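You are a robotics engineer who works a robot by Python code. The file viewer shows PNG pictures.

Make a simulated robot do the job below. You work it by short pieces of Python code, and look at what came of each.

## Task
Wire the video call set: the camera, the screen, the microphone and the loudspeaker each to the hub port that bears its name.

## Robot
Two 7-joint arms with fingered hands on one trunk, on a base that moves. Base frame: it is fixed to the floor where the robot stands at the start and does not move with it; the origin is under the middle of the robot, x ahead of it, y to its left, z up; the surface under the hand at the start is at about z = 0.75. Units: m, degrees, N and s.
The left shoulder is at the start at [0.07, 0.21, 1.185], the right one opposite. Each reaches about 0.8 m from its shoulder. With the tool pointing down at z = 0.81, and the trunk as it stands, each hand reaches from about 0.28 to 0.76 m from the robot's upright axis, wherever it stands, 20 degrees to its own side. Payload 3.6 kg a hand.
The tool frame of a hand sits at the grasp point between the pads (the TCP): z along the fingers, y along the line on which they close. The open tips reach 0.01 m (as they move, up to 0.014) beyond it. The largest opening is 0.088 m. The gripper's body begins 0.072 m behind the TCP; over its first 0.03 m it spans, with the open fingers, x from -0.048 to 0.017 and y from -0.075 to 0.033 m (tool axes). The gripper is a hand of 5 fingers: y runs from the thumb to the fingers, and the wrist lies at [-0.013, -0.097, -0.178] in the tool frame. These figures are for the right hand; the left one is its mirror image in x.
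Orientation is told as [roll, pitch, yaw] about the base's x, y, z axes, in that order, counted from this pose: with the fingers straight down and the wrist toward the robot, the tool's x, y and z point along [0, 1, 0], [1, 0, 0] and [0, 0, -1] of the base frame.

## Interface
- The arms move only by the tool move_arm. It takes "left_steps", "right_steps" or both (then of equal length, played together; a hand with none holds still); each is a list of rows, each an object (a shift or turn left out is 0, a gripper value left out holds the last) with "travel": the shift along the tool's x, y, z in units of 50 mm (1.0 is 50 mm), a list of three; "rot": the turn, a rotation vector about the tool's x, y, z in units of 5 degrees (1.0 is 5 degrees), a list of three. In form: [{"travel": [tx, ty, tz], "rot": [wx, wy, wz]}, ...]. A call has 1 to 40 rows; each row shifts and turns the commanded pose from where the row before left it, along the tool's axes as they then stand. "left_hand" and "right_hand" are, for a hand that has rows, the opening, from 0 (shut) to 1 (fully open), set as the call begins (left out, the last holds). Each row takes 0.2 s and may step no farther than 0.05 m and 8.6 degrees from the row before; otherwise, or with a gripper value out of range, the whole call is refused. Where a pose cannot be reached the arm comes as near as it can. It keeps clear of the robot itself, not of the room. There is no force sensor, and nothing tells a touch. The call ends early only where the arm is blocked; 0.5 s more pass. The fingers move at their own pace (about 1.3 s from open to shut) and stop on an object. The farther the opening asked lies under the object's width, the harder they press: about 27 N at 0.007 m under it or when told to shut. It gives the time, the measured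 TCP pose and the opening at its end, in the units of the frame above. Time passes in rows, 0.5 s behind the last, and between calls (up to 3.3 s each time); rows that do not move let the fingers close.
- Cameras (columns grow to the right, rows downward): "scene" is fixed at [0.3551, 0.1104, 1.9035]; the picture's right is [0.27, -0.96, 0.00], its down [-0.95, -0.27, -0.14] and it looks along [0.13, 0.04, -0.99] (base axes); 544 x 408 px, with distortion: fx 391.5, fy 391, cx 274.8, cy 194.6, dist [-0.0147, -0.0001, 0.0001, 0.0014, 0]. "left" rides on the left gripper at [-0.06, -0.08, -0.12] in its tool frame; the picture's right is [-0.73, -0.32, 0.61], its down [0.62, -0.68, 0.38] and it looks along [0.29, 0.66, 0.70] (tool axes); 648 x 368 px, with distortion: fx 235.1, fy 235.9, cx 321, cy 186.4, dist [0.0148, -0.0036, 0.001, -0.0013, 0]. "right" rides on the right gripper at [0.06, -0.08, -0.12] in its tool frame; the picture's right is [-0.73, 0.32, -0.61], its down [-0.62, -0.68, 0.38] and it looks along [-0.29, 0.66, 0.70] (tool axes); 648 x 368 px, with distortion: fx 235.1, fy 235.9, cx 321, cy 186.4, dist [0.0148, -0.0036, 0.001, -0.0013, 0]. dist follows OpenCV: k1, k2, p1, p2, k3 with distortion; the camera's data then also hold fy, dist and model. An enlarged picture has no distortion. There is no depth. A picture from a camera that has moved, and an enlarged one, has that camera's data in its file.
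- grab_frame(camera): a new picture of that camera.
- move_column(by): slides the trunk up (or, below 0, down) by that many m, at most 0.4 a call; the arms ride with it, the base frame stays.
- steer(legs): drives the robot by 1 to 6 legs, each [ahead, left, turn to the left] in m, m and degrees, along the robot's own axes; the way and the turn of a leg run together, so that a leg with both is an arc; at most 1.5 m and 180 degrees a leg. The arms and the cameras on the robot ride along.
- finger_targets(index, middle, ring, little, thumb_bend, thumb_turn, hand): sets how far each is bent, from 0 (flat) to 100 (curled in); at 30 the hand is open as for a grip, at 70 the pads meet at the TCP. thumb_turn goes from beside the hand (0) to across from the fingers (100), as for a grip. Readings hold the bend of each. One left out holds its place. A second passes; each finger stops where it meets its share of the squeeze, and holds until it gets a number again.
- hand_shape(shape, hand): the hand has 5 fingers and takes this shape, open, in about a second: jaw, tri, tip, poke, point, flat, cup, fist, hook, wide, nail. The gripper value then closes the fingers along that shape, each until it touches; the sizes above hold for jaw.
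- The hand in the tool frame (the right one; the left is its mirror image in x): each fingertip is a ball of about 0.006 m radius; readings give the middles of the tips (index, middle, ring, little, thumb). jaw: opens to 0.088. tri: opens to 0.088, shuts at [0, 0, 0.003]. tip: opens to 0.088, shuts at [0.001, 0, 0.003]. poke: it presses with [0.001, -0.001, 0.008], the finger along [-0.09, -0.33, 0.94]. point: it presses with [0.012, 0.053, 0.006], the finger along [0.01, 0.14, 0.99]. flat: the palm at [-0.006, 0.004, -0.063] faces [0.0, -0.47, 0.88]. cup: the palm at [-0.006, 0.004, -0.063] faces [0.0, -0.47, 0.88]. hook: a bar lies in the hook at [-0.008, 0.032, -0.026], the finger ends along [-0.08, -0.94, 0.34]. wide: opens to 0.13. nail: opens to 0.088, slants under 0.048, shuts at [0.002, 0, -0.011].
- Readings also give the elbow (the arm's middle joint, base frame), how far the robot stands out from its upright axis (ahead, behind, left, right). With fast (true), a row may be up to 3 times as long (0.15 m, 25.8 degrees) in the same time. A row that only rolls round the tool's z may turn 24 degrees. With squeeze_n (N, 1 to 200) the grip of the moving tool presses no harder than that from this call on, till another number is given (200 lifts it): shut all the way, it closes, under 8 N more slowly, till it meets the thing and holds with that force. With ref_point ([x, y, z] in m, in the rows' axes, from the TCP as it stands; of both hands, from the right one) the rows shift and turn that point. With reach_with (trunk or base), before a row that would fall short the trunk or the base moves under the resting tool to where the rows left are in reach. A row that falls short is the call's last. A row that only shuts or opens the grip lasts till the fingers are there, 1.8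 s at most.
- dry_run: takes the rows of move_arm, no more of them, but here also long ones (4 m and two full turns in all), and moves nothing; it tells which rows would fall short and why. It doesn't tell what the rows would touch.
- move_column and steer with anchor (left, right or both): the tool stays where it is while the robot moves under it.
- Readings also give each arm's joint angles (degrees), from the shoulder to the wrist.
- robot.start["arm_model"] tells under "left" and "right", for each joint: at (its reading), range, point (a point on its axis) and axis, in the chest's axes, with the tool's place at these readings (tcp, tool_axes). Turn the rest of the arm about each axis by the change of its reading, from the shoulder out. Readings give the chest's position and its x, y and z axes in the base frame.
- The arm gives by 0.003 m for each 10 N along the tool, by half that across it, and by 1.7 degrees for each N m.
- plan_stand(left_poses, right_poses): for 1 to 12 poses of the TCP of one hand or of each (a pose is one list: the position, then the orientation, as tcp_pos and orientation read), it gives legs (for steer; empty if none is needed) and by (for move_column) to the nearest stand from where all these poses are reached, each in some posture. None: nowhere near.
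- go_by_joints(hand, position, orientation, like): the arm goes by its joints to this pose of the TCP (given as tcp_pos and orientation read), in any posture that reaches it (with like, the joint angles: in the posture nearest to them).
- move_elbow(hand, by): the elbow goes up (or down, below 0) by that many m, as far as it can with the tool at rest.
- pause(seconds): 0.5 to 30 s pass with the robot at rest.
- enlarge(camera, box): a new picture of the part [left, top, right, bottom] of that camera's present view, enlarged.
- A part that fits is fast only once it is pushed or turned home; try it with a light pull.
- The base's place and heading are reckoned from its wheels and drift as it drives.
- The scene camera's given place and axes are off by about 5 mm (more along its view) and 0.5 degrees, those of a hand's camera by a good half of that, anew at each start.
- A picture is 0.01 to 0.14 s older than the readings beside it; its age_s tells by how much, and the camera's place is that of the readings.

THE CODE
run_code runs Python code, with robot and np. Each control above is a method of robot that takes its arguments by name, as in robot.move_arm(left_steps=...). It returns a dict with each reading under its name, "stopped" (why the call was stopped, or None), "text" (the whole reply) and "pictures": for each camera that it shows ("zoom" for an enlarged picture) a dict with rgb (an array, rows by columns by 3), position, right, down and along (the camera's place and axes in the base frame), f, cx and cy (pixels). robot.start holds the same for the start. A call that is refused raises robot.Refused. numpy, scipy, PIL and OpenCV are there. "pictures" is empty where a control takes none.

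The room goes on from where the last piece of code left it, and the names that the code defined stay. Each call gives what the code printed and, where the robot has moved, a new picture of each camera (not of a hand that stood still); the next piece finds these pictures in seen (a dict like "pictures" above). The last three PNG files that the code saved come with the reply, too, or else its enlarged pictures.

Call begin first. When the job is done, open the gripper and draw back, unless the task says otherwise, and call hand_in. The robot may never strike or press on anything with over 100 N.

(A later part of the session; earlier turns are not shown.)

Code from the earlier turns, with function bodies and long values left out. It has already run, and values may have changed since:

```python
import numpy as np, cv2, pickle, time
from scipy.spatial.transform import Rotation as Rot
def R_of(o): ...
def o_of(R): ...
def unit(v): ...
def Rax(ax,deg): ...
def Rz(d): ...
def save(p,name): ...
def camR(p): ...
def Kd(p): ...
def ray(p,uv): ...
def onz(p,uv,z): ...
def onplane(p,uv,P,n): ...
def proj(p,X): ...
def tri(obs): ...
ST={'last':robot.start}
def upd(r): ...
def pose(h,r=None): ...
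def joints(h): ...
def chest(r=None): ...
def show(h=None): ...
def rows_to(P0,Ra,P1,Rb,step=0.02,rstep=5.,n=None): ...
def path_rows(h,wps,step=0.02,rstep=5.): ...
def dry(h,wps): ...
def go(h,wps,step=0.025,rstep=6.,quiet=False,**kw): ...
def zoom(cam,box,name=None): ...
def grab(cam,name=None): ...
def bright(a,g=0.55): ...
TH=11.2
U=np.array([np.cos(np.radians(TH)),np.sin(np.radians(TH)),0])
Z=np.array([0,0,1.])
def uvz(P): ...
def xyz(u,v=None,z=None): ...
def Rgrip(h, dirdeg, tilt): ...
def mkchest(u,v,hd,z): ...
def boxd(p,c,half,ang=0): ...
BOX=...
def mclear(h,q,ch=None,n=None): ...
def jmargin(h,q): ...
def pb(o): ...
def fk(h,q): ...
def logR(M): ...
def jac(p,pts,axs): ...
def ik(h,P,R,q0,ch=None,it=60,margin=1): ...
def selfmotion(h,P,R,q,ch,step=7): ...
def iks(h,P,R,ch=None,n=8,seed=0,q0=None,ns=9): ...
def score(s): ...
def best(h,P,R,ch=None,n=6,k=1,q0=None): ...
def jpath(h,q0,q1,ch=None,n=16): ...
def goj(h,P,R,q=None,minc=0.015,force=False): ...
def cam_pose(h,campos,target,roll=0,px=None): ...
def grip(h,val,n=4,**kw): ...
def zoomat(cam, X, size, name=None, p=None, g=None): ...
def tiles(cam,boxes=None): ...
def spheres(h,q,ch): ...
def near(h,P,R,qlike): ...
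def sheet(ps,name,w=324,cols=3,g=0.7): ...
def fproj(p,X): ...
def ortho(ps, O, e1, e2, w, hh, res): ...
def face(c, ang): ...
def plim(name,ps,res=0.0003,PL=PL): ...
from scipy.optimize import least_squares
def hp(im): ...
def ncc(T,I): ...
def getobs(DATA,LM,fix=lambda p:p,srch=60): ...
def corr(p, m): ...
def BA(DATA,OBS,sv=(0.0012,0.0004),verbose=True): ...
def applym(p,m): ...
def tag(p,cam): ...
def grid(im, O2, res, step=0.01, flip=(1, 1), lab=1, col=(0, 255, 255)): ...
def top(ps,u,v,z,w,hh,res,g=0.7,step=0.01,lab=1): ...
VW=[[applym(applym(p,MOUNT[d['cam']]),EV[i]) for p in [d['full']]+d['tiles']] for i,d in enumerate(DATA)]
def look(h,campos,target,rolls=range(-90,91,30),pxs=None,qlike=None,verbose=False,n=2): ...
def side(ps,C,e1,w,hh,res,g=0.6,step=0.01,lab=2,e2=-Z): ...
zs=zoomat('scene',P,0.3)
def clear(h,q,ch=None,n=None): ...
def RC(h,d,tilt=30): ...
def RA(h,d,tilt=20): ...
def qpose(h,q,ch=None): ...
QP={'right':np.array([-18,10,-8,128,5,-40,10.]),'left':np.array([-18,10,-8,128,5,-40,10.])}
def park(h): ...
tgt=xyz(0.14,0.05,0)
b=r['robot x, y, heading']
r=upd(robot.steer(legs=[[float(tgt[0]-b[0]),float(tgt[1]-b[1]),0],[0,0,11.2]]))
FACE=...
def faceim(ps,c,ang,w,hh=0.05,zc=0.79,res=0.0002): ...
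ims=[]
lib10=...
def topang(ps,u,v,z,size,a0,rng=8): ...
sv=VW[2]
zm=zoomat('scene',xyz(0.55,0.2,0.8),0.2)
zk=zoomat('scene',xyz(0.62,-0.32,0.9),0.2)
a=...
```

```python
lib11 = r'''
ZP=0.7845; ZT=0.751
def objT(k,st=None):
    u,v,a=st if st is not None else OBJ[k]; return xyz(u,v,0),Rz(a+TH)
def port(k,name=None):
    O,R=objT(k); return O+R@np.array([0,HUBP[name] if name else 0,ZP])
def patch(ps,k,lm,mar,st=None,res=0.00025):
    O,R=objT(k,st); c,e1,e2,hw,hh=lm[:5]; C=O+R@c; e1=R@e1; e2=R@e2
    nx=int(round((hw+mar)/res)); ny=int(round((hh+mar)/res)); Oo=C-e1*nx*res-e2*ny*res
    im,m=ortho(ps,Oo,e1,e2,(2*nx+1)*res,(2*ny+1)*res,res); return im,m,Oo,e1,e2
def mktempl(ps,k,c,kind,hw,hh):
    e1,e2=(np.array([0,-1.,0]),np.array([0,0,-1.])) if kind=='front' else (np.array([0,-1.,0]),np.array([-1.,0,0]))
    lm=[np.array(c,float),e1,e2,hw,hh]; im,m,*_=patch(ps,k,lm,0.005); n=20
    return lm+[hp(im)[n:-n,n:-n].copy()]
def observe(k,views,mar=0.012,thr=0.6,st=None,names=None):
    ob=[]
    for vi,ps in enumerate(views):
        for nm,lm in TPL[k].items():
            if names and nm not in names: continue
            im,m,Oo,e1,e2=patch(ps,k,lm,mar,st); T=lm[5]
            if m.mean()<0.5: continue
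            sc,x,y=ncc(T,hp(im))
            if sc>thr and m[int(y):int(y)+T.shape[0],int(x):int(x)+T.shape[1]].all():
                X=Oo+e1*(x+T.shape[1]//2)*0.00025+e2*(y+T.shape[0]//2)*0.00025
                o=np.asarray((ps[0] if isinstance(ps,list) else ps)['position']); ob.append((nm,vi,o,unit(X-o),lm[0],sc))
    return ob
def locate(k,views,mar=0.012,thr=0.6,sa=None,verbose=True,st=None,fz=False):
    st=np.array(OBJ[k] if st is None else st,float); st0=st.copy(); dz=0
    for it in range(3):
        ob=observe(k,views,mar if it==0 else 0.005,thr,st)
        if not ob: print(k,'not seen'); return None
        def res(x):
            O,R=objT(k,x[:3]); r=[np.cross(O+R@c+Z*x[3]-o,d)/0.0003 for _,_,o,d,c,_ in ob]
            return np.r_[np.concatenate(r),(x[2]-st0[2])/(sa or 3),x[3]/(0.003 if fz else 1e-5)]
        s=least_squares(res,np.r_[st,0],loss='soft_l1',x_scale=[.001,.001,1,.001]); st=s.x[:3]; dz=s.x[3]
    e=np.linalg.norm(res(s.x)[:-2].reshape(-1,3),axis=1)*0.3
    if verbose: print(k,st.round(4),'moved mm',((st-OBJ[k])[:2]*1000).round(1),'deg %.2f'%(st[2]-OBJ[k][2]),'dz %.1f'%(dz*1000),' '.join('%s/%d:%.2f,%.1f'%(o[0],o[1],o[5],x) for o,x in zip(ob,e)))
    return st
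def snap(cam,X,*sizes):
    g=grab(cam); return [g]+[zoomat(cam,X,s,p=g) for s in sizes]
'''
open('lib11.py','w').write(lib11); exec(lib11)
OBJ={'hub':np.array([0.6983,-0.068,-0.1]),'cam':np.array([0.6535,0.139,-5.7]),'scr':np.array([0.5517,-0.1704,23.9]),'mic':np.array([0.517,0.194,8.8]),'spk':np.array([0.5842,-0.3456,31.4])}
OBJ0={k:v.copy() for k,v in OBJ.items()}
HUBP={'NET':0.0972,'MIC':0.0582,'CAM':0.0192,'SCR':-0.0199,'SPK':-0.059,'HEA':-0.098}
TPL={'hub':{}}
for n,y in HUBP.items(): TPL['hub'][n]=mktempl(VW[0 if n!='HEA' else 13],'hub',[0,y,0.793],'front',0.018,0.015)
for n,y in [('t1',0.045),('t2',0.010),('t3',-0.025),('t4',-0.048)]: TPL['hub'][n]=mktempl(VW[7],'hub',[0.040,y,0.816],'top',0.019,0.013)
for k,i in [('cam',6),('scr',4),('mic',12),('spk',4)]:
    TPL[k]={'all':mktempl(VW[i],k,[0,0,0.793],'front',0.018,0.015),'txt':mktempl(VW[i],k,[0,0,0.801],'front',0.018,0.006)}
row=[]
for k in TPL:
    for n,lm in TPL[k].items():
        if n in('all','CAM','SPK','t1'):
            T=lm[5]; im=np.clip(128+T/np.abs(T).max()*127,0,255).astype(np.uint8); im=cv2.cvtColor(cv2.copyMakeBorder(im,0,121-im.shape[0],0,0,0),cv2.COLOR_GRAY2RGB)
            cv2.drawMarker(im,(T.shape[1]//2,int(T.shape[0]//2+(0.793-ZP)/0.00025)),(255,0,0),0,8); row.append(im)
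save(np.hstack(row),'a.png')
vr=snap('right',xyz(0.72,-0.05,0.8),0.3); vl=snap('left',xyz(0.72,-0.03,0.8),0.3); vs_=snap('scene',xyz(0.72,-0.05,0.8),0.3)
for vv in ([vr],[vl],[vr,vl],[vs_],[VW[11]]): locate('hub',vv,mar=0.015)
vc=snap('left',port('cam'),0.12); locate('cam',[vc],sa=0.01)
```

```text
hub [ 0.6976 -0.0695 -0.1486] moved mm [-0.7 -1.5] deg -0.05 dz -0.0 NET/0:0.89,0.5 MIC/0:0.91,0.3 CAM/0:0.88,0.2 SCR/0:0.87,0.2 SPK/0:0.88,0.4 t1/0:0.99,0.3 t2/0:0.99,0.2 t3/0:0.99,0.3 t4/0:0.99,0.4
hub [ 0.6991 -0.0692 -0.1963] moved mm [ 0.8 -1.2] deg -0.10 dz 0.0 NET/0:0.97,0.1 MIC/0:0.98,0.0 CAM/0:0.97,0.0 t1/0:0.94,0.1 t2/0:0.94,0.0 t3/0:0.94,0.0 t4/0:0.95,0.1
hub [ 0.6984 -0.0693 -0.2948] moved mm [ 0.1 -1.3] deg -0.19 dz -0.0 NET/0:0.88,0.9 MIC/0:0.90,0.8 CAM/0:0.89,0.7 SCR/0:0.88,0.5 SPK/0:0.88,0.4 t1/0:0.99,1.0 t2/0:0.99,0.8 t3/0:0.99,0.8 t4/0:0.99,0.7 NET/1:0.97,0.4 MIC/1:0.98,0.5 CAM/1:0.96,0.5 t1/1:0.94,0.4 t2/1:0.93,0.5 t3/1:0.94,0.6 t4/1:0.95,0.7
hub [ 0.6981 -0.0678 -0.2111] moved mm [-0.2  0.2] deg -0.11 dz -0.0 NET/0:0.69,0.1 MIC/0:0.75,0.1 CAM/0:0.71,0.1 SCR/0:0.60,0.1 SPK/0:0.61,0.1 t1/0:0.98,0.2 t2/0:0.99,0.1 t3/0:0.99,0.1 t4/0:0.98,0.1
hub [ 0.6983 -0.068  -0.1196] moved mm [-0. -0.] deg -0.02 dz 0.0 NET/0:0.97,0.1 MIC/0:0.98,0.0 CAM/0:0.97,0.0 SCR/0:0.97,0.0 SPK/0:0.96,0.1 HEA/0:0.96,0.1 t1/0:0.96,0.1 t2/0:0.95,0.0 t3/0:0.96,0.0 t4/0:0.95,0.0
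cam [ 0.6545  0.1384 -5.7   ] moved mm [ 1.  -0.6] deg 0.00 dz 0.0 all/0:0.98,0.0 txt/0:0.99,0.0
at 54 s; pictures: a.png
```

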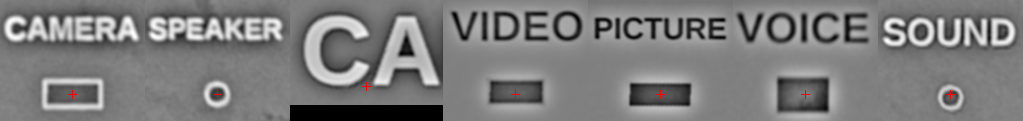

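```python
O,R=objT('scr')
def objside(ps,k,y,x0,z0,w,hh,res,g=0.6,sgn=1):
    O,R=objT(k); im,m=ortho(ps,O+R@np.array([x0,y,z0]),sgn*R[:,0],-Z,w,hh,res); return grid(bright(im,g),(x0,z0),res,0.01,(sgn,-1),2)
def objfront(ps,k,x,y0,z0,w,hh,res,g=0.6):
    O,R=objT(k); im,m=ortho(ps,O+R@np.array([x,y0,z0]),-R[:,1],-Z,w,hh,res); return grid(bright(im,g),(y0,z0),res,0.01,(-1,-1),2)
a=objside(VW[11],'scr',0.075,0.13,0.95,0.15,0.21,0.0005,sgn=-1); b=objside(VW[9],'scr',0.075,0.13,0.95,0.15,0.21,0.0005,sgn=-1)
c=objfront(VW[4],'scr',0.06,0.1,0.95,0.2,0.21,0.0005)
def objtop(ps,k,z,x0,y0,w,hh,res,g=0.6):
    O,R=objT(k); im,m=ortho(ps,O+R@np.array([x0,y0,z]),-R[:,1],-R[:,0],w,hh,res); return grid(bright(im,g),(y0,x0),res,0.01,(-1,-1),2)
save(np.hstack([a,b,c]),'a.png')
save(np.hstack([objtop(VW[i],'scr',0.93,0.12,0.1,0.2,0.1,0.0005) for i in (1,2,11)]),'b.png')
```

```text
at 54 s; pictures: a.png, b.png
```

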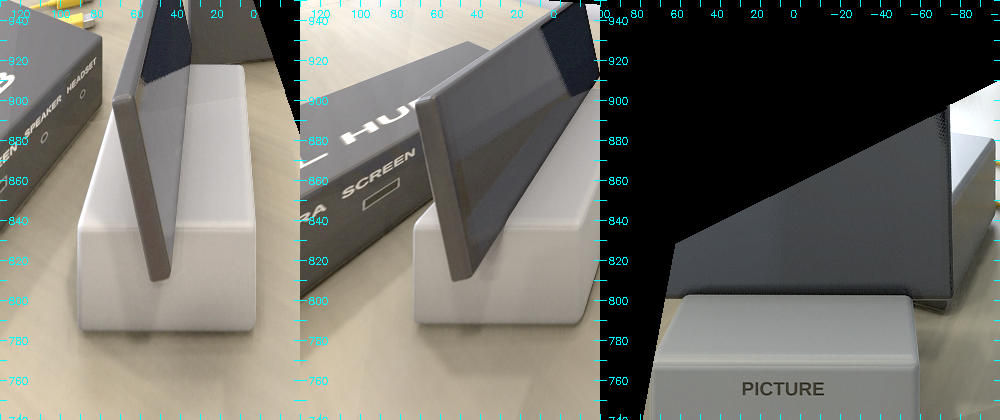

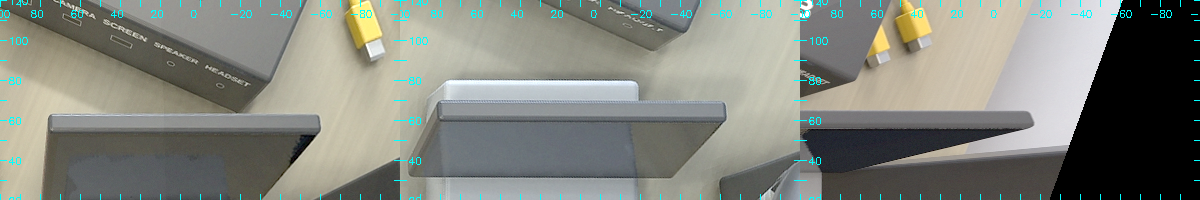

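```python
lib12 = r'''
def setbox():
    for nm,k,c,hf in [('hub','hub',(0.065,0,0.784),(0.065,0.125,0.033)),('screen','scr',(0.057,0,0.857),(0.014,0.075,0.046)),('screenbase','scr',(0.05,0,0.781),(0.05,0.055,0.03)),
        ('speaker','spk',(0.043,0,0.838),(0.047,0.04,0.087)),('camera','cam',(0.045,0,0.781),(0.045,0.045,0.03)),('cambarrel','cam',(0.04,0,0.865),(0.05,0.033,0.035)),('mic','mic',(0.045,0,0.787),(0.045,0.045,0.036))]:
        O,R=objT(k); BOX[nm]=(uvz(O+R@np.array(c)),hf,OBJ[k][2])
def inobj(k,c): O,R=objT(k); return O+R@np.array(c,float)
def state(h):
    P,R=pose(h); print(h,'uvz',uvz(P),'ori',o_of(R).round(1),'w',ST['last'][h+'_gripper_width'],'q',joints(h).round(0),'clear',mclear(h,joints(h)),'arm',mclear(h,joints(h),None,9),'chest z',chest()[0][2].round(3))
'''
open('lib12.py','w').write(lib12); exec(lib12); setbox()
Rp=R_of([0,8,23.9+TH]); Pp=inobj('scr',[0.0615,0.003,0.882])
for zc in (1.37,1.32,1.27):
    ch=(np.r_[chest()[0][:2],zc],chest()[1])
    for d in (0,0.07): print(zc,d,end=''); pb(best('right',Pp+Z*d,Rp,ch))
    print(zc,'end',end=''); pb(best('right',Pp+xyz(-0.065,-0.015,0),Rp,ch))
```

```text
1.37 0   m31 (0.107, 'wall') [ 23.  43. -54.  95.  34. -50.  22.] elb [ 0.32 -0.35  1.15]
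1.37 0.07   m25 (0.079, 'wall') [  80.   50. -122.  107.   37.  -36.   64.] elb [ 0.42 -0.38  1.32]
1.37 end   m27 (0.1, 'wall') [  2.  44. -36. 107.  27. -54.  17.] elb [ 0.25 -0.36  1.14]
1.32 0   m25 (0.087, 'wall') [ 27.  48. -55. 104.  37. -56.  26.] elb [ 0.33 -0.37  1.13]
1.32 0.07   m23 (0.068, 'wall') [  89.   53. -124.  113.   44.  -40.   61.] elb [ 0.42 -0.39  1.3 ]
1.32 end   m22 (0.077, 'wall') [  5.  50. -37. 116.  31. -59.  23.] elb [ 0.26 -0.38  1.11]
1.27 0   m22 (0.074, 'wall') [  87.   52. -125.  111.   41.  -38.   64.] elb [ 0.42 -0.39  1.24]
1.27 0.07   m21 (0.06, 'wall') [  98.   55. -126.  118.   52.  -43.   57.] elb [ 0.41 -0.4   1.28]
1.27 end   m16 (0.058, 'wall') [ 10.  55. -38. 123.  35. -65.  27.] elb [ 0.27 -0.4   1.09]
at 54 s; pictures: none, as the robot has not moved
```

```python
r=goj('right',Pp+Z*0.055,Rp,near('right',Pp+Z*0.055,Rp,[23,43,-54,95,34,-50,22]))
upd(robot.hand_shape(shape='jaw',hand='right')); grip('right',0.5,1); state('right')
vv=snap('right',Pp,0.2); save(bright(vv[1]),'a.png')
vl=snap('left',Pp+Z*0.03,0.25); save(bright(vl[1]),'b.png')
```

```text
plan q [ 25.  47. -52. 104.  37. -58.  25.] path clear (0.025, 'screen')
right at uvz [ 0.6067 -0.142   0.9364] err mm [ 0.2 -0.7  0.6] q [23.5, 46.8, -49.8, 105.2, 36.0, -58.5, 24.0] clear (0.026, 'screen')
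right uvz [ 0.6067 -0.1419  0.9365] ori [-0.1  8.  35.2] w 0.0433 q [ 24.  47. -50. 105.  36. -58.  24.] clear (0.026, 'screen') arm (0.09, 'wall') chest z 1.37
at 60 s; pictures: scene, right, a.png, b.png
```

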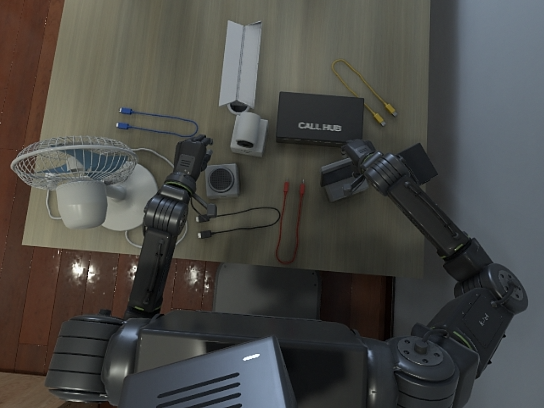

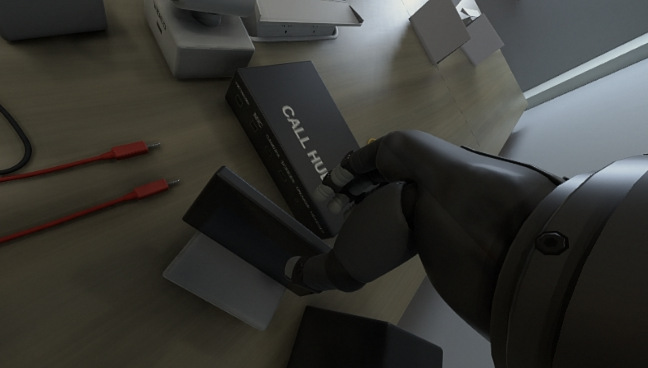

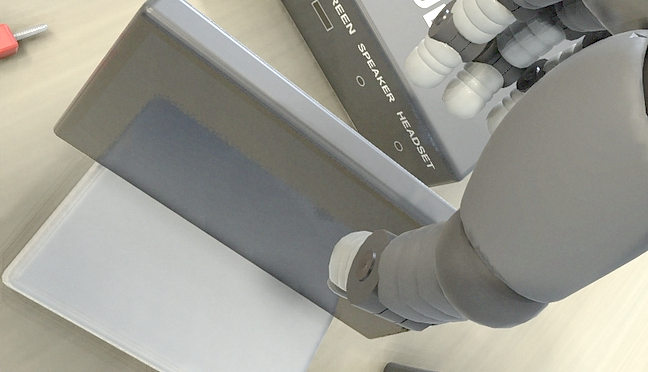

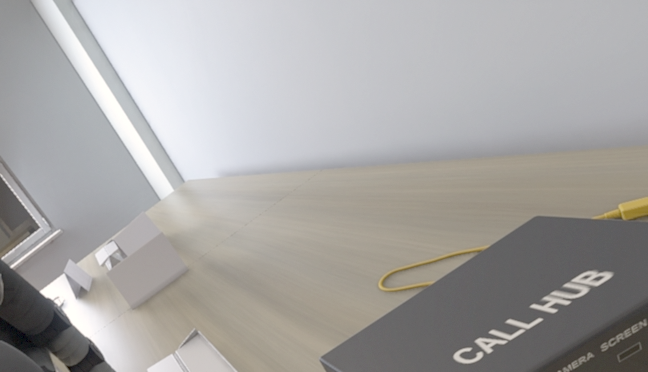

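```python
v=look('left',xyz(0.42,0.12,1.0),inobj('scr',[0.04,0,0.8]),rolls=(-30,0,30))
goj('left',*v)
go('right',[(Pp,Rp)],step=0.012)
r=grip('right',0,1,squeeze_n=40); state('right'); print(r['right_fingertips'])
vl=snap('left',inobj('scr',[0.04,0,0.83]),0.36); save(bright(vl[1]),'a.png')
```

```text
view roll -30 (520, 150) tcp [0.501 0.108 0.868] m28 (0.048, 'mic') [-23.   5. -13. 105.  23. -35.  18.]
plan q [-23.   5. -13. 105.  23. -35.  18.] path clear (0.048, 'mic')
left at uvz [0.5016 0.1075 0.8678] err mm [-0.4  0.3  0.3] q [-23.8, 5.6, -13.7, 105.5, 22.5, -34.5, 18.4] clear (0.05, 'mic')
right at [ 0.6222 -0.0228  0.8831] [-0.1  8.1 35.2] err mm [ 0.7  0.6 -1.1] deg [ 0.1 -0.  -0.1] w 0.0438 q [21.2, 42.7, -51.6, 95.7, 33.0, -51.0, 21.5]
right uvz [ 0.6061 -0.1414  0.8816] ori [-0.1  8.2 35.5] w 0.0092 q [ 21.  43. -52.  96.  33. -51.  21.] clear (-0.028, 'screen') arm (0.107, 'wall') chest z 1.37
[[0.0032, 0.0139, 0.0029], [-0.0085, 0.0141, 0.0028], [-0.0235, 0.014, 0.0002], [-0.0363, 0.0149, -0.0106], [0.0, -0.0044, 0.0016]]
at 65 s; pictures: scene, right, left, a.png
```

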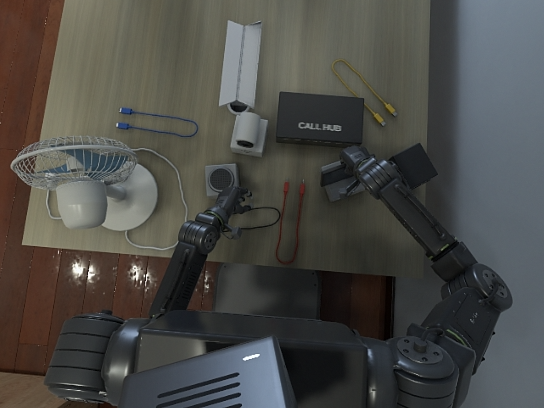

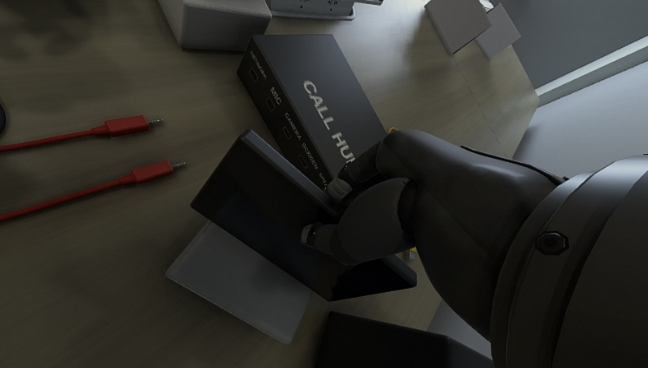

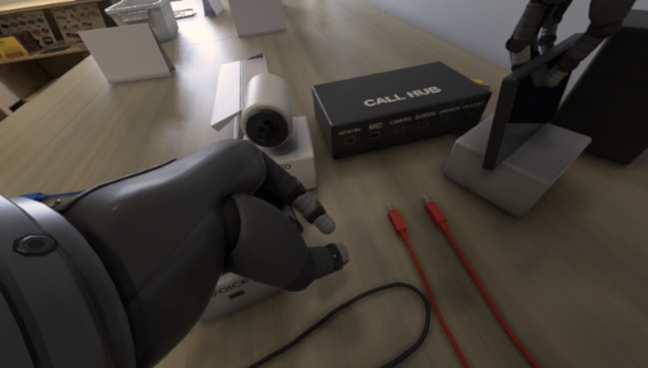

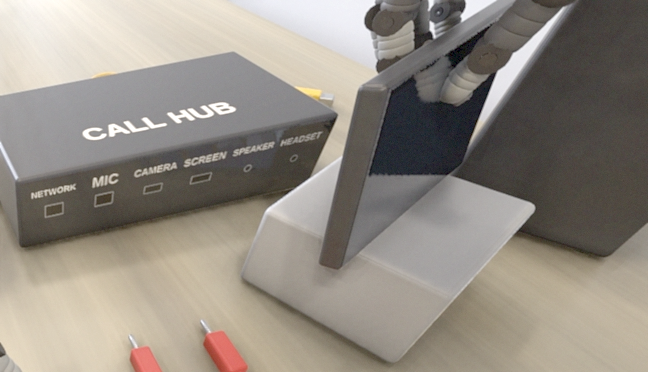

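```python
def rel(h,d,rot=None,step=0.004,n=None,**kw):
    # shift by d (base axes) and turn by rot (rotation vector, deg, base axes) from the commanded pose
    P,R=pose(h); R1=R if rot is None else Rot.from_rotvec(np.radians(rot)).as_matrix()@R
    rows=rows_to(P,R,P+np.asarray(d,float),R1,step,2.0,n)
    r=upd(robot.move_arm(**{h+'_steps':rows},**kw)); P2,R2=pose(h)
    print(h,'asked mm',(uvz(np.asarray(d,float))*1000).round(1),'got',(uvz(P2-P)*1000).round(1),'rot',np.degrees(uvz(Rot.from_matrix(R2@R.T).as_rotvec())).round(1),'uvz',uvz(P2),'w',r[h+'_gripper_width'])
    return r
b0=vl[1]
r=rel('right',Z*0.008,step=0.002); print(r['right_fingertips'])
vl=snap('left',inobj('scr',[0.04,0,0.83]),0.36); save(bright(vl[1]),'a.png')
```

```text
right asked mm [0. 0. 8.] got [-0.6 -2.9  4.9] rot [ 0.   0.1 -0.4] uvz [ 0.6055 -0.1444  0.8865] w 0.0083
[[0.0076, 0.0141, 0.0029], [-0.0077, 0.0146, 0.0025], [-0.0233, 0.0136, 0.0002], [-0.0351, 0.0131, -0.01], [0.0015, -0.0053, 0.0018]]
at 66 s; pictures: scene, right, a.png
```

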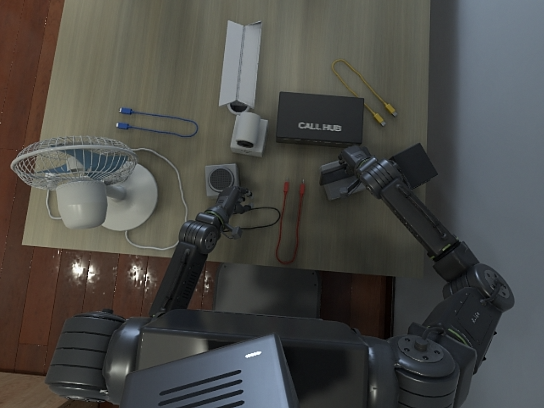

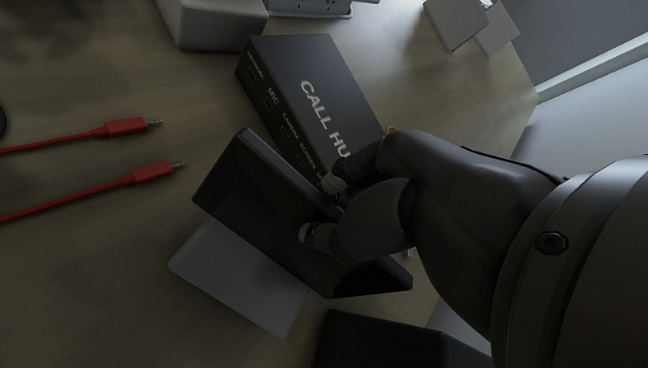

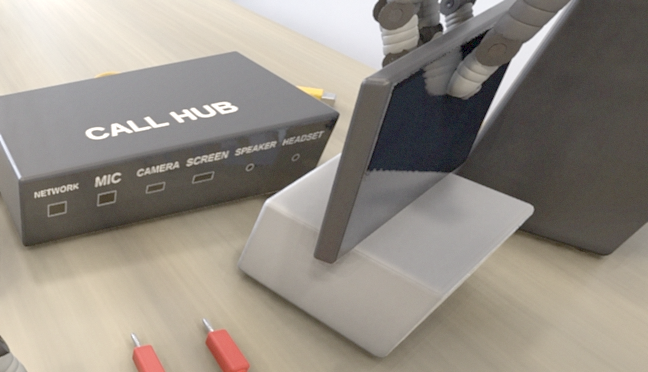

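```python
r=rel('right',Z*0.007,step=0.002); print(r['right_fingertips'])
vl=snap('left',inobj('scr',[0.04,0,0.83]),0.36); save(bright(vl[1]),'a.png')
```

```text
right asked mm [0. 0. 7.] got [ 2.1  1.6 12. ] rot [ 0.1 -0.3 -0. ] uvz [ 0.6075 -0.1427  0.8985] w 0.0083
[[-0.0002, 0.0167, 0.003], [-0.0091, 0.0147, 0.0031], [-0.0238, 0.0101, -0.0009], [-0.0349, 0.012, -0.011], [0.0053, -0.0016, 0.0009]]
at 68 s; pictures: scene, right, a.png
```

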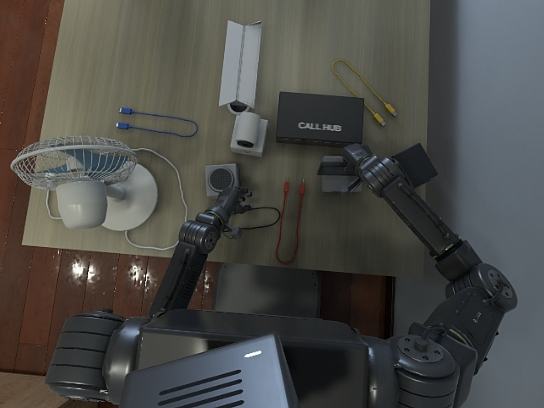

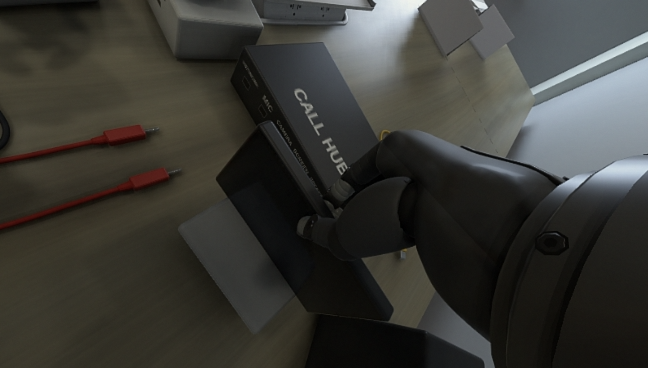

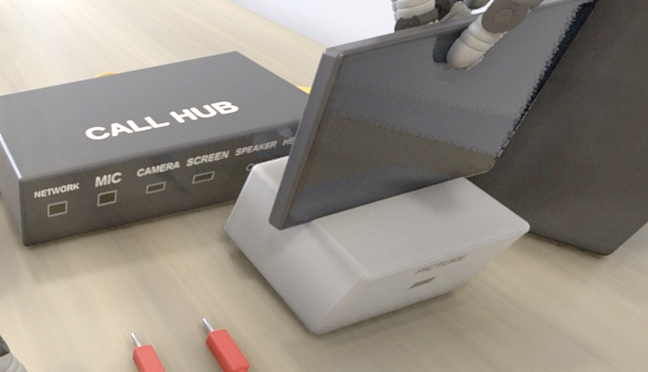

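```python
r=rel('right',xyz(-0.06,-0.008,-0.002),rot=[0,0,12],step=0.006); print(r['right_fingertips'])
vl=snap('left',inobj('scr',[0.0,0,0.83]),0.36); save(bright(vl[1]),'a.png'); state('right')
```

```text
right asked mm [-60.  -8.  -2.] got [-57.3  -7.3   5.1] rot [ 0.3 -0.7 11.9] uvz [ 0.5502 -0.15    0.9036] w 0.009
[[-0.0015, 0.0145, 0.0032], [-0.0091, 0.0147, 0.0031], [-0.0226, 0.0116, -0.0003], [-0.0349, 0.012, -0.011], [-0.0003, -0.0053, 0.0021]]
right uvz [ 0.5502 -0.15    0.9036] ori [-0.1  7.3 47. ] w 0.009 q [ 18.  54. -54. 109.  38. -47.  15.] clear (0.017, 'screen') arm (0.067, 'wall') chest z 1.37
at 70 s; pictures: scene, right, a.png
```

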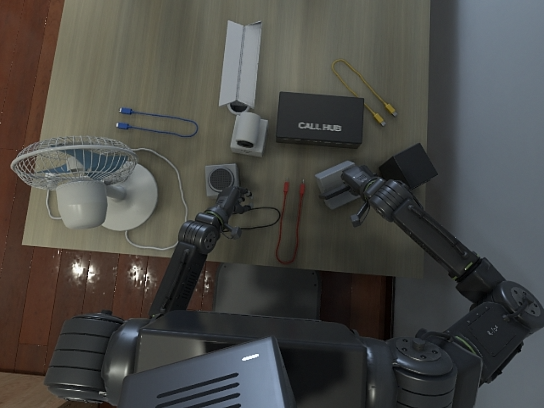

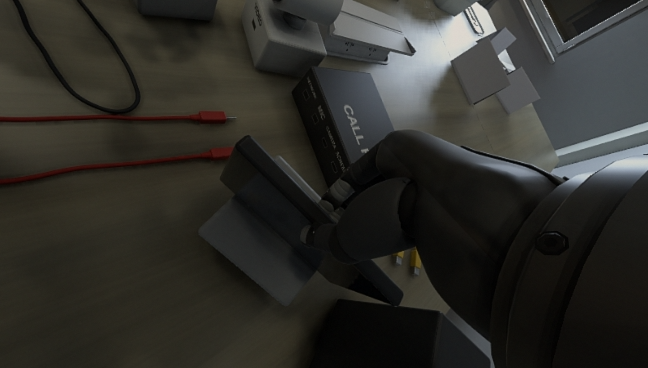

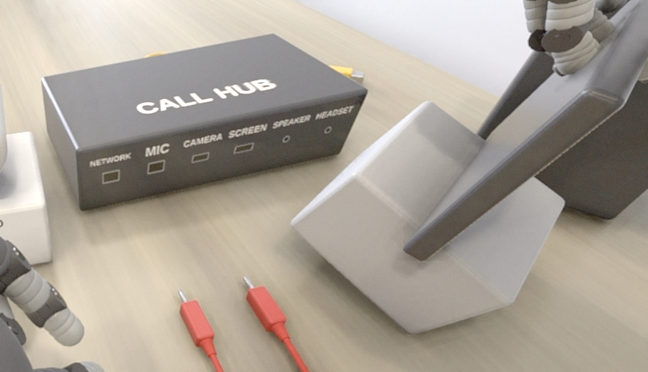

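```python
r=rel('right',xyz(0.03,0.006,0.004),rot=[0,0,-4],step=0.003); print(r['right_fingertips'])
vl=snap('left',inobj('scr',[0.02,0,0.83]),0.36); save(bright(vl[1]),'a.png')
```

```text
right asked mm [30.  6.  4.] got [27.   6.4 -0.6] rot [ 0.   0.5 -3.7] uvz [ 0.5772 -0.1436  0.903 ] w 0.0089
[[-0.0015, 0.0145, 0.0032], [-0.0107, 0.0133, 0.0033], [-0.0243, 0.0124, 0.0005], [-0.0349, 0.012, -0.011], [-0.0014, -0.004, 0.0018]]
at 73 s; pictures: scene, right, a.png
```

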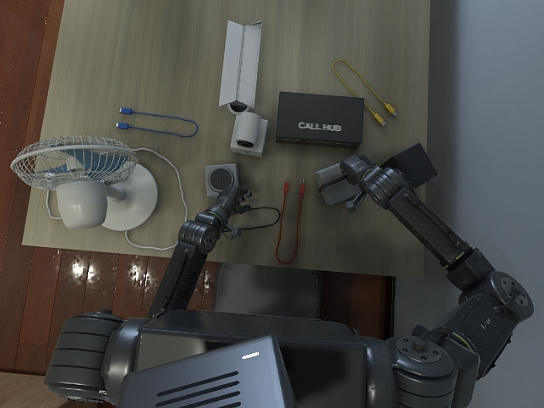

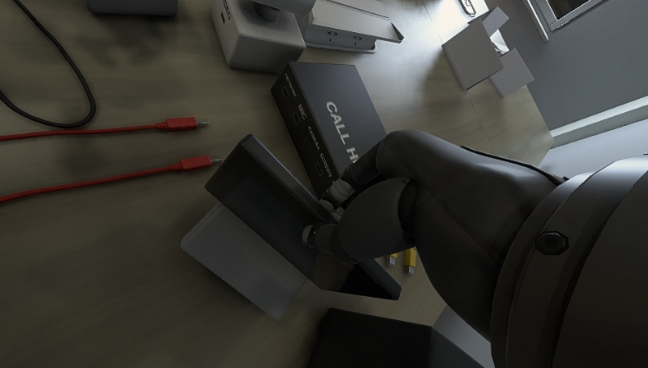

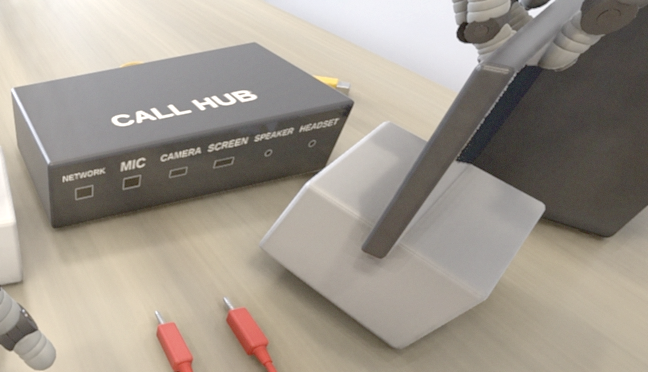

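```python
r=rel('right',xyz(0.027,0.008,-0.008),step=0.003); print(r['right_fingertips'])
vl=snap('left',inobj('scr',[0.02,0,0.83]),0.36); save(bright(vl[1]),'a.png')
```

```text
right asked mm [27.  8. -8.] got [27.1  8.3 -6.9] rot [-0.  -0.1 -0.2] uvz [ 0.6043 -0.1354  0.8961] w 0.0088
[[0.0058, 0.0179, 0.0037], [-0.01, 0.0159, 0.0034], [-0.024, 0.0123, -0.0002], [-0.0342, 0.0127, -0.0109], [-0.0009, -0.0019, 0.001]]
at 75 s; pictures: scene, right, a.png
```

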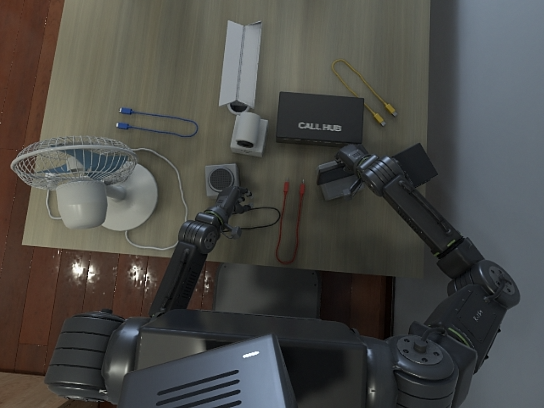

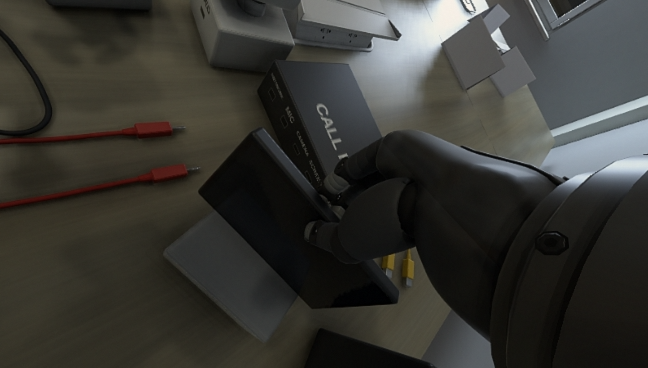

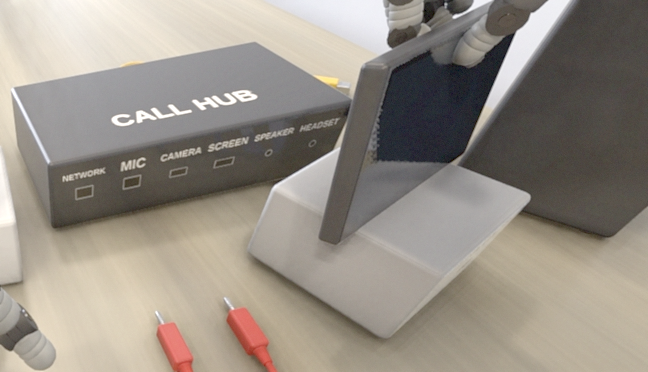

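```python
r=rel('right',xyz(0.0,0.0,-0.006),step=0.002)
grip('right',0.45,1)
r=rel('right',Z*0.05,step=0.012)
vl=snap('left',inobj('scr',[0.02,0,0.83]),0.36); save(bright(vl[1]),'a.png')
zs=snap('scene',xyz(0.6,-0.15,0.8),0.3); save(top(zs,0.6,-0.15,0.811,0.24,0.24,0.0005,lab=2),'b.png')
```

```text
right asked mm [ 0.  0. -6.] got [ 3.4 -1.4 -2.3] rot [-0.1  0.1 -0.2] uvz [ 0.6077 -0.1367  0.8938] w 0.0093
right asked mm [ 0.  0. 50.] got [ 0.7  0.5 48.2] rot [0. 0. 0.] uvz [ 0.6042 -0.1373  0.935 ] w 0.0401
at 80 s; pictures: scene, right, a.png, b.png
```

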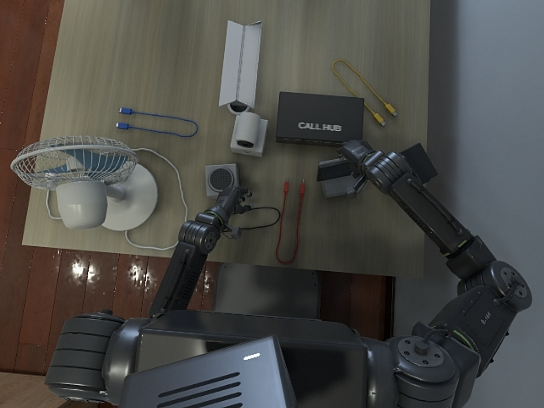

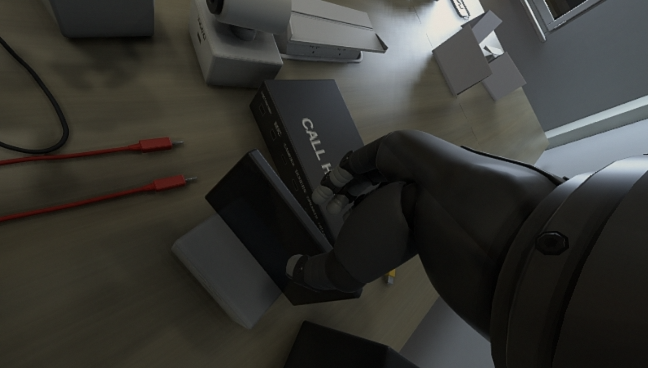

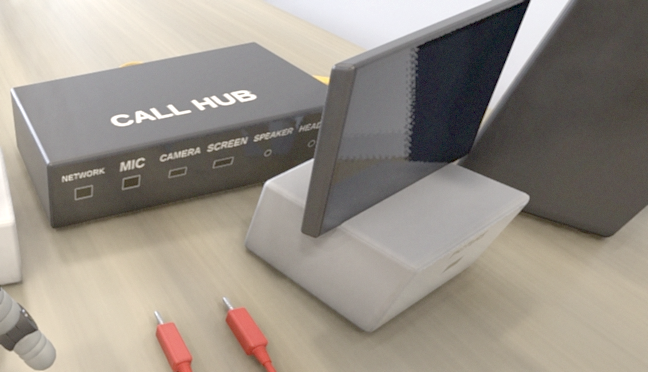

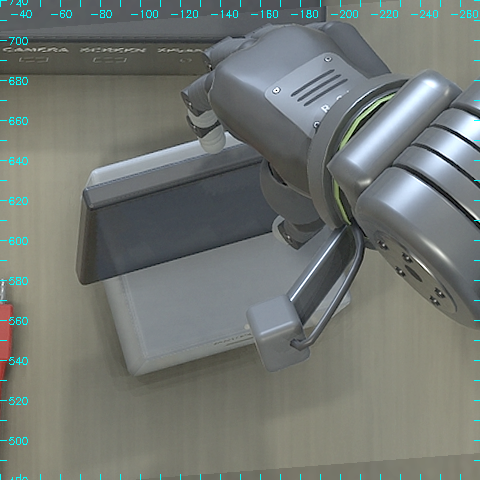

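```python
def fitbox(ps,k,st0,z,rect,free=(1,1,1)):
    pass
st=locate('scr',[vl],mar=0.02,thr=0.4,st=[0.548,-0.155,15.0])
print(topang(zs,0.545,-0.125,0.811,(0.04,0.02),15))
r=upd(robot.hand_shape(shape='flat',hand='right')); print(r['right_fingertips'],r['right_bend'])
r=upd(robot.finger_targets(index=15,middle=16,ring=15,little=15,hand='right')); print(r['right_fingertips'],r['right_bend'])
for zc in (1.37,1.45,1.5):
  for pit in (42,50):
    Rh=R_of([0,pit,15+TH]); ch=(np.r_[chest()[0][:2],zc],chest()[1])
    for d in [(0.665,-0.125,0.77),(0.665,-0.125,0.93),(0.59,-0.14,0.77)]:
        Ph=xyz(*d)-Rh@np.array([-0.009,0.068,-0.005]); print(zc,pit,d,end=''); pb(best('right',Ph,Rh,ch))
```

```text
scr not seen
15.800000000000008
[[0.009, 0.0772, -0.017], [-0.0086, 0.0869, -0.0147], [-0.0269, 0.0786, -0.0174], [-0.0454, 0.0604, -0.0259], [0.0398, 0.0436, -0.0384]] [4.0, 2.0, 4.0, 8.0, 34.0, 16.0]
[[0.0082, 0.0674, -0.0061], [-0.0088, 0.0698, -0.0024], [-0.0241, 0.0681, -0.0079], [-0.0428, 0.0558, -0.0216], [0.0335, 0.0473, -0.039]] [14.0, 15.0, 15.0, 14.0, 74.0, 6.0]
1.37 42 (0.665, -0.125, 0.77)   m30 (0.059, 'screen') [  61.   17. -117.   45.   94.  -51.   18.] elb [ 0.47 -0.23  1.21]
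1.37 42 (0.665, -0.125, 0.93)   m22 (0.163, 'wall') [  87.   30. -125.   82.   96.  -58.   34.] elb [ 0.49 -0.3   1.34]
1.37 42 (0.59, -0.14, 0.77)   m31 (0.051, 'screen') [  60.   30. -116.   72.   76.  -49.   38.] elb [ 0.45 -0.29  1.22]
1.37 50 (0.665, -0.125, 0.77)   m9 (0.074, 'screen') [  56.    0. -132.   11.  124.  -62.   -4.] elb [ 0.46 -0.14  1.18]
1.37 50 (0.665, -0.125, 0.93)   m16 (0.194, 'wall') [  87.   24. -127.   71.  108.  -65.   26.] elb [ 0.5  -0.27  1.34]
1.37 50 (0.59, -0.14, 0.77)   m26 (0.049, 'screen') [  63.   24. -121.   62.   92.  -54.   28.] elb [ 0.47 -0.26  1.22]
1.45 42 (0.665, -0.125, 0.77)   none
1.45 42 (0.665, -0.125, 0.93)   m25 (0.188, 'wall') [  74.   25. -122.   68.   93.  -54.   30.] elb [ 0.49 -0.27  1.36]
1.45 42 (0.59, -0.14, 0.77)   m37 (0.051, 'screen') [  47.   19. -110.   44.   82.  -44.   21.] elb [ 0.43 -0.23  1.24]
1.45 50 (0.665, -0.125, 0.77)   none
1.45 50 (0.665, -0.125, 0.93)   m20 (0.22, 'screen') [  75.   18. -126.   55.  107.  -61.   19.] elb [ 0.5  -0.24  1.36]
1.45 50 (0.59, -0.14, 0.77)   m18 (0.049, 'screen') [ 37.   6. -58.  20.  47. -62.  -0.] elb [ 0.41 -0.17  1.21]
1.5 42 (0.665, -0.125, 0.77)   none
1.5 42 (0.665, -0.125, 0.93)   m28 (0.21, 'wall') [  65.   21. -116.   56.   90.  -53.   24.] elb [ 0.48 -0.25  1.36]
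1.5 42 (0.59, -0.14, 0.77)   none
1.5 50 (0.665, -0.125, 0.77)   none
1.5 50 (0.665, -0.125, 0.93)   m21 (0.22, 'screen') [  66.   12. -124.   39.  109.  -60.   11.] elb [ 0.48 -0.2   1.36]
1.5 50 (0.59, -0.14, 0.77)   none
at 82 s; pictures: scene, right
```

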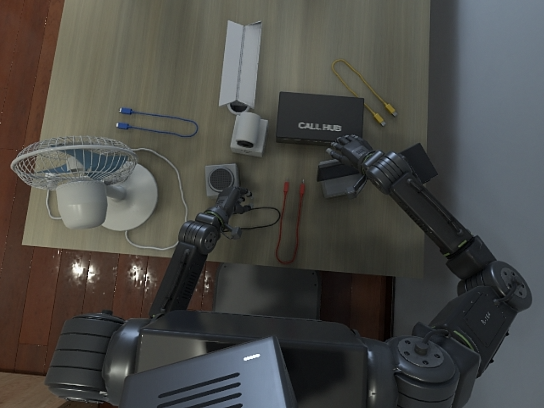

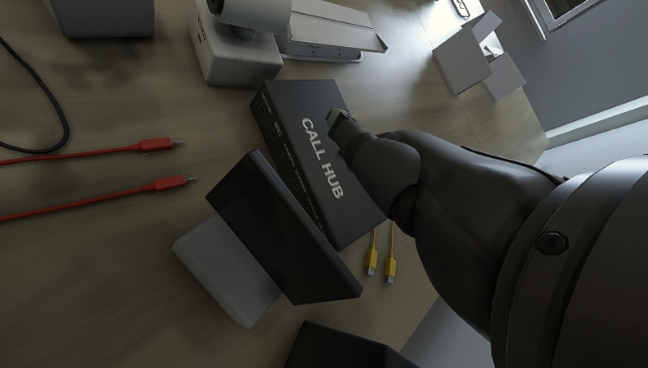

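```python
Rh=R_of([0,45,15.8+TH]); tipo=np.array([-0.008,0.0685,-0.005])
Ph=xyz(0.665,-0.125,0.95)-Rh@tipo
P,R=pose('right'); go('right',[(P+Z*0.04,R)])
r=goj('right',Ph,Rh,near('right',Ph,Rh,[87,30,-125,82,96,-58,34]))
vs_=snap('scene',xyz(0.6,-0.15,0.8),0.3)
vr=snap('right',xyz(0.66,-0.12,0.8),0.25); save(bright(vr[1]),'a.png')
```

```text
right at [ 0.618  -0.0171  0.9738] [ 0.2  8.  43.1] err mm [ 1.2 -0.3  1.2] deg [0. 0. 0.] w 0.0308 q [27.7, 50.1, -50.4, 109.9, 44.3, -60.8, 16.9]
plan q [  91.   28. -128.   81.  104.  -60.   31.] path clear (0.046, 'screen')
right at uvz [ 0.6135 -0.131   0.9959] err mm [-0.6 -0.6 -1. ] q [90.2, 30.1, -125.3, 81.9, 101.1, -62.0, 31.3] clear (0.082, 'screen')
at 85 s; pictures: scene, right, a.png
```

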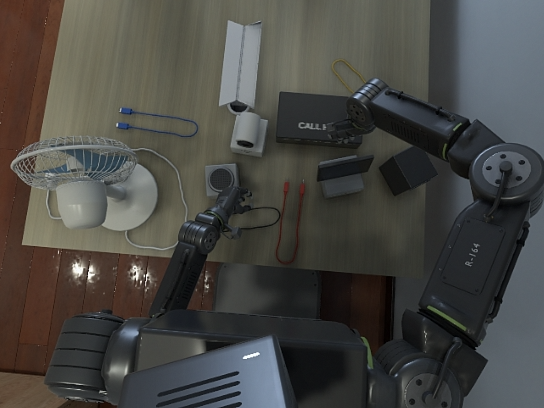

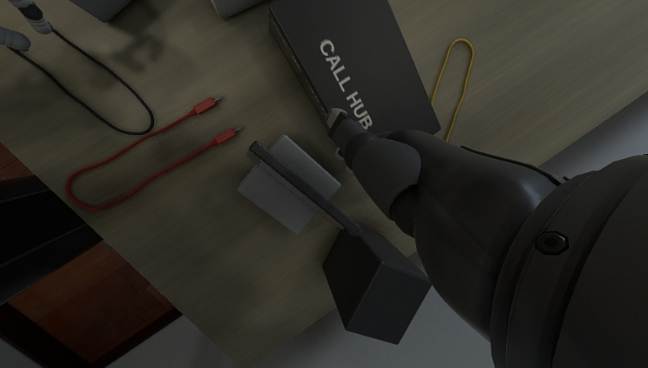

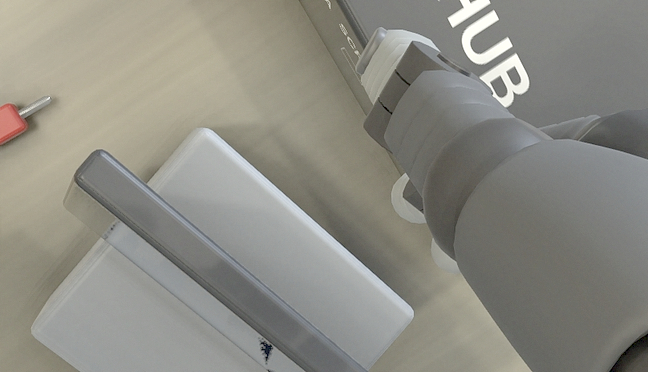

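```python
z=vr[1]
c=[uvz(onz(z,p,0.811)) for p in [(203,126),(415,313),(30,331)]]; print(c, 'panel',[uvz(onz(z,p,0.902)) for p in [(100,149),(76,178)]])
v=look('left',xyz(0.56,0.2,1.02),xyz(0.66,-0.125,0.93),rolls=(-30,0,30))
goj('left',*v)
vl=snap('left',xyz(0.66,-0.125,0.98),0.7)
a=side(vl,xyz(0.665,-0.125,0.97),-U,0.3,0.44,0.0008)
save(a,'a.png'); print(ST['last']['right_fingertips'])
```

```text
[array([ 0.6336, -0.0769,  0.811 ]), array([ 0.6634, -0.1803,  0.811 ]), array([ 0.5405, -0.1041,  0.811 ])] panel [array([ 0.6053, -0.0657,  0.902 ]), array([ 0.5961, -0.0685,  0.902 ])]
view roll 30 (430, 150) tcp [0.671 0.092 1.009] m12 (0.021, 'fanhead') [  12.    1.    1.   83. -101.   69.   78.]
plan q [  12.    1.    1.   83. -101.   69.   78.] path clear (0.021, 'fanhead')
left at uvz [0.671  0.0917 1.0094] err mm [ 0.1  0.2 -0.7] q [10.8, 3.0, -1.9, 85.0, -99.3, 66.6, 79.5] clear (0.019, 'fanhead')
[[0.0082, 0.0674, -0.0061], [-0.0088, 0.0698, -0.0024], [-0.0241, 0.0681, -0.0079], [-0.0428, 0.0558, -0.0216], [0.0335, 0.0473, -0.039]]
at 87 s; pictures: scene, left, a.png
```

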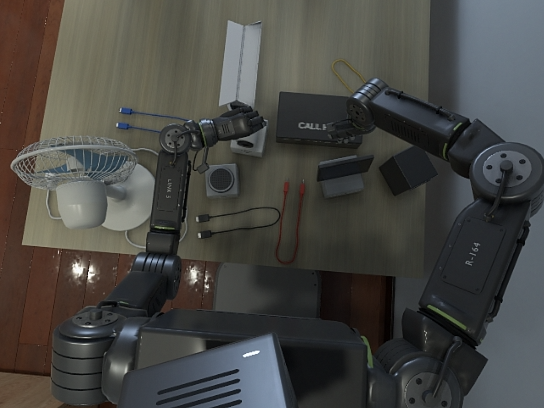

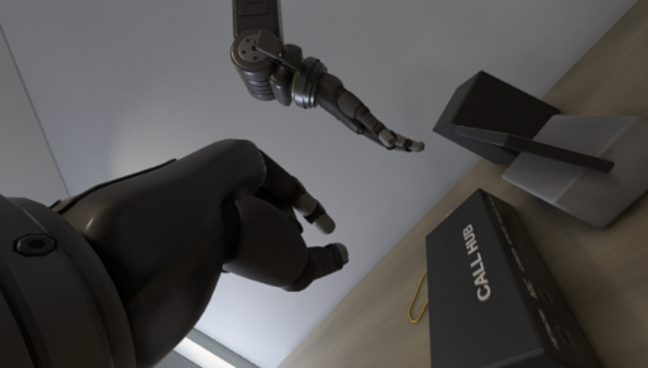

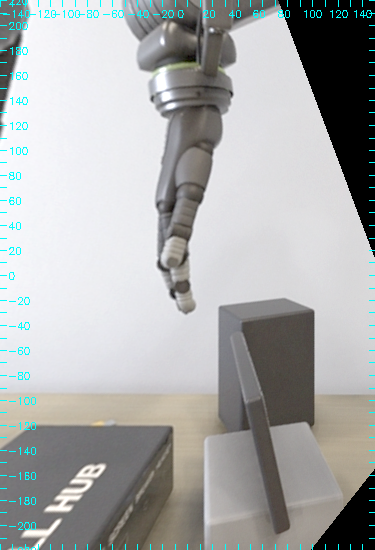

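```python
OBJ['scr']=np.array([0.5553,-0.1555,16.1]); setbox()
v=look('left',xyz(0.45,0.13,1.06),inobj('scr',[0.07,0,0.82]),rolls=(-30,0),qlike=[-10,10,-13,110,23,-45,18])
goj('left',*v)
r=upd(robot.move_column(by=-0.05))
Rh=R_of([0,49,16.1+TH]); T0=inobj('scr',[0.097+0.014,0.0,0.772]); Ph=T0-Rh@tipo
print(uvz(T0)); print(dry('right',[(Ph+Z*0.13,Rh),(Ph,Rh),(Ph+xyz(-0.075,-0.012,0),Rh)]))
q=joints('right')
for PP in [Ph+Z*0.13,Ph+Z*0.06,Ph,Ph+xyz(-0.075,-0.012,0)]:
    q,e,_=ik('right',PP,Rh,q); print(q.round(0),e,mclear('right',q,None,9))
state('left')
```

```text
view roll 0 (520, 150) tcp [0.567 0.127 0.958] m27 (0.072, 'fanhead') [-14.  15. -19. 117.  17. -42.   9.]
plan q [-14.  15. -19. 117.  17. -42.   9.] path clear (0.018, 'fanhead')
left at uvz [0.5672 0.1257 0.9569] err mm [-0.3  1.1  0.9] q [-13.7, 15.7, -19.2, 116.8, 16.1, -41.8, 10.5] clear (0.076, 'fanhead')
[ 0.6619 -0.1247  0.772 ]
every row is in reach
right fingertips at the last pose, as now bent (base frame): [[0.596, -0.007, 0.774], [0.603, -0.023, 0.769], [0.613, -0.035, 0.774], [0.623, -0.05, 0.792], [0.594, 0.021, 0.81]]
[  90.   27. -125.   77.  105.  -66.   28.] 7.270241677339775e-06 (0.178, 'wall')
[  80.   23. -126.   66.  104.  -61.   24.] 1.928949450975355e-06 (0.123, 'screen')
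[  71.   17. -125.   52.  106.  -58.   18.] 5.553547288947174e-06 (0.069, 'screen')
[  76.   27. -132.   78.   96.  -50.   35.] 1.2219707710859103e-05 (0.052, 'screen')
left uvz [0.5678 0.1254 0.9089] ori [-15.6 -17.8  -2.9] w 0.0091 q [-14.  16. -19. 117.  16. -42.  10.] clear (0.061, 'cambarrel') arm (0.076, 'fanhead') chest z 1.319
at 91 s; pictures: scene, right, left
```

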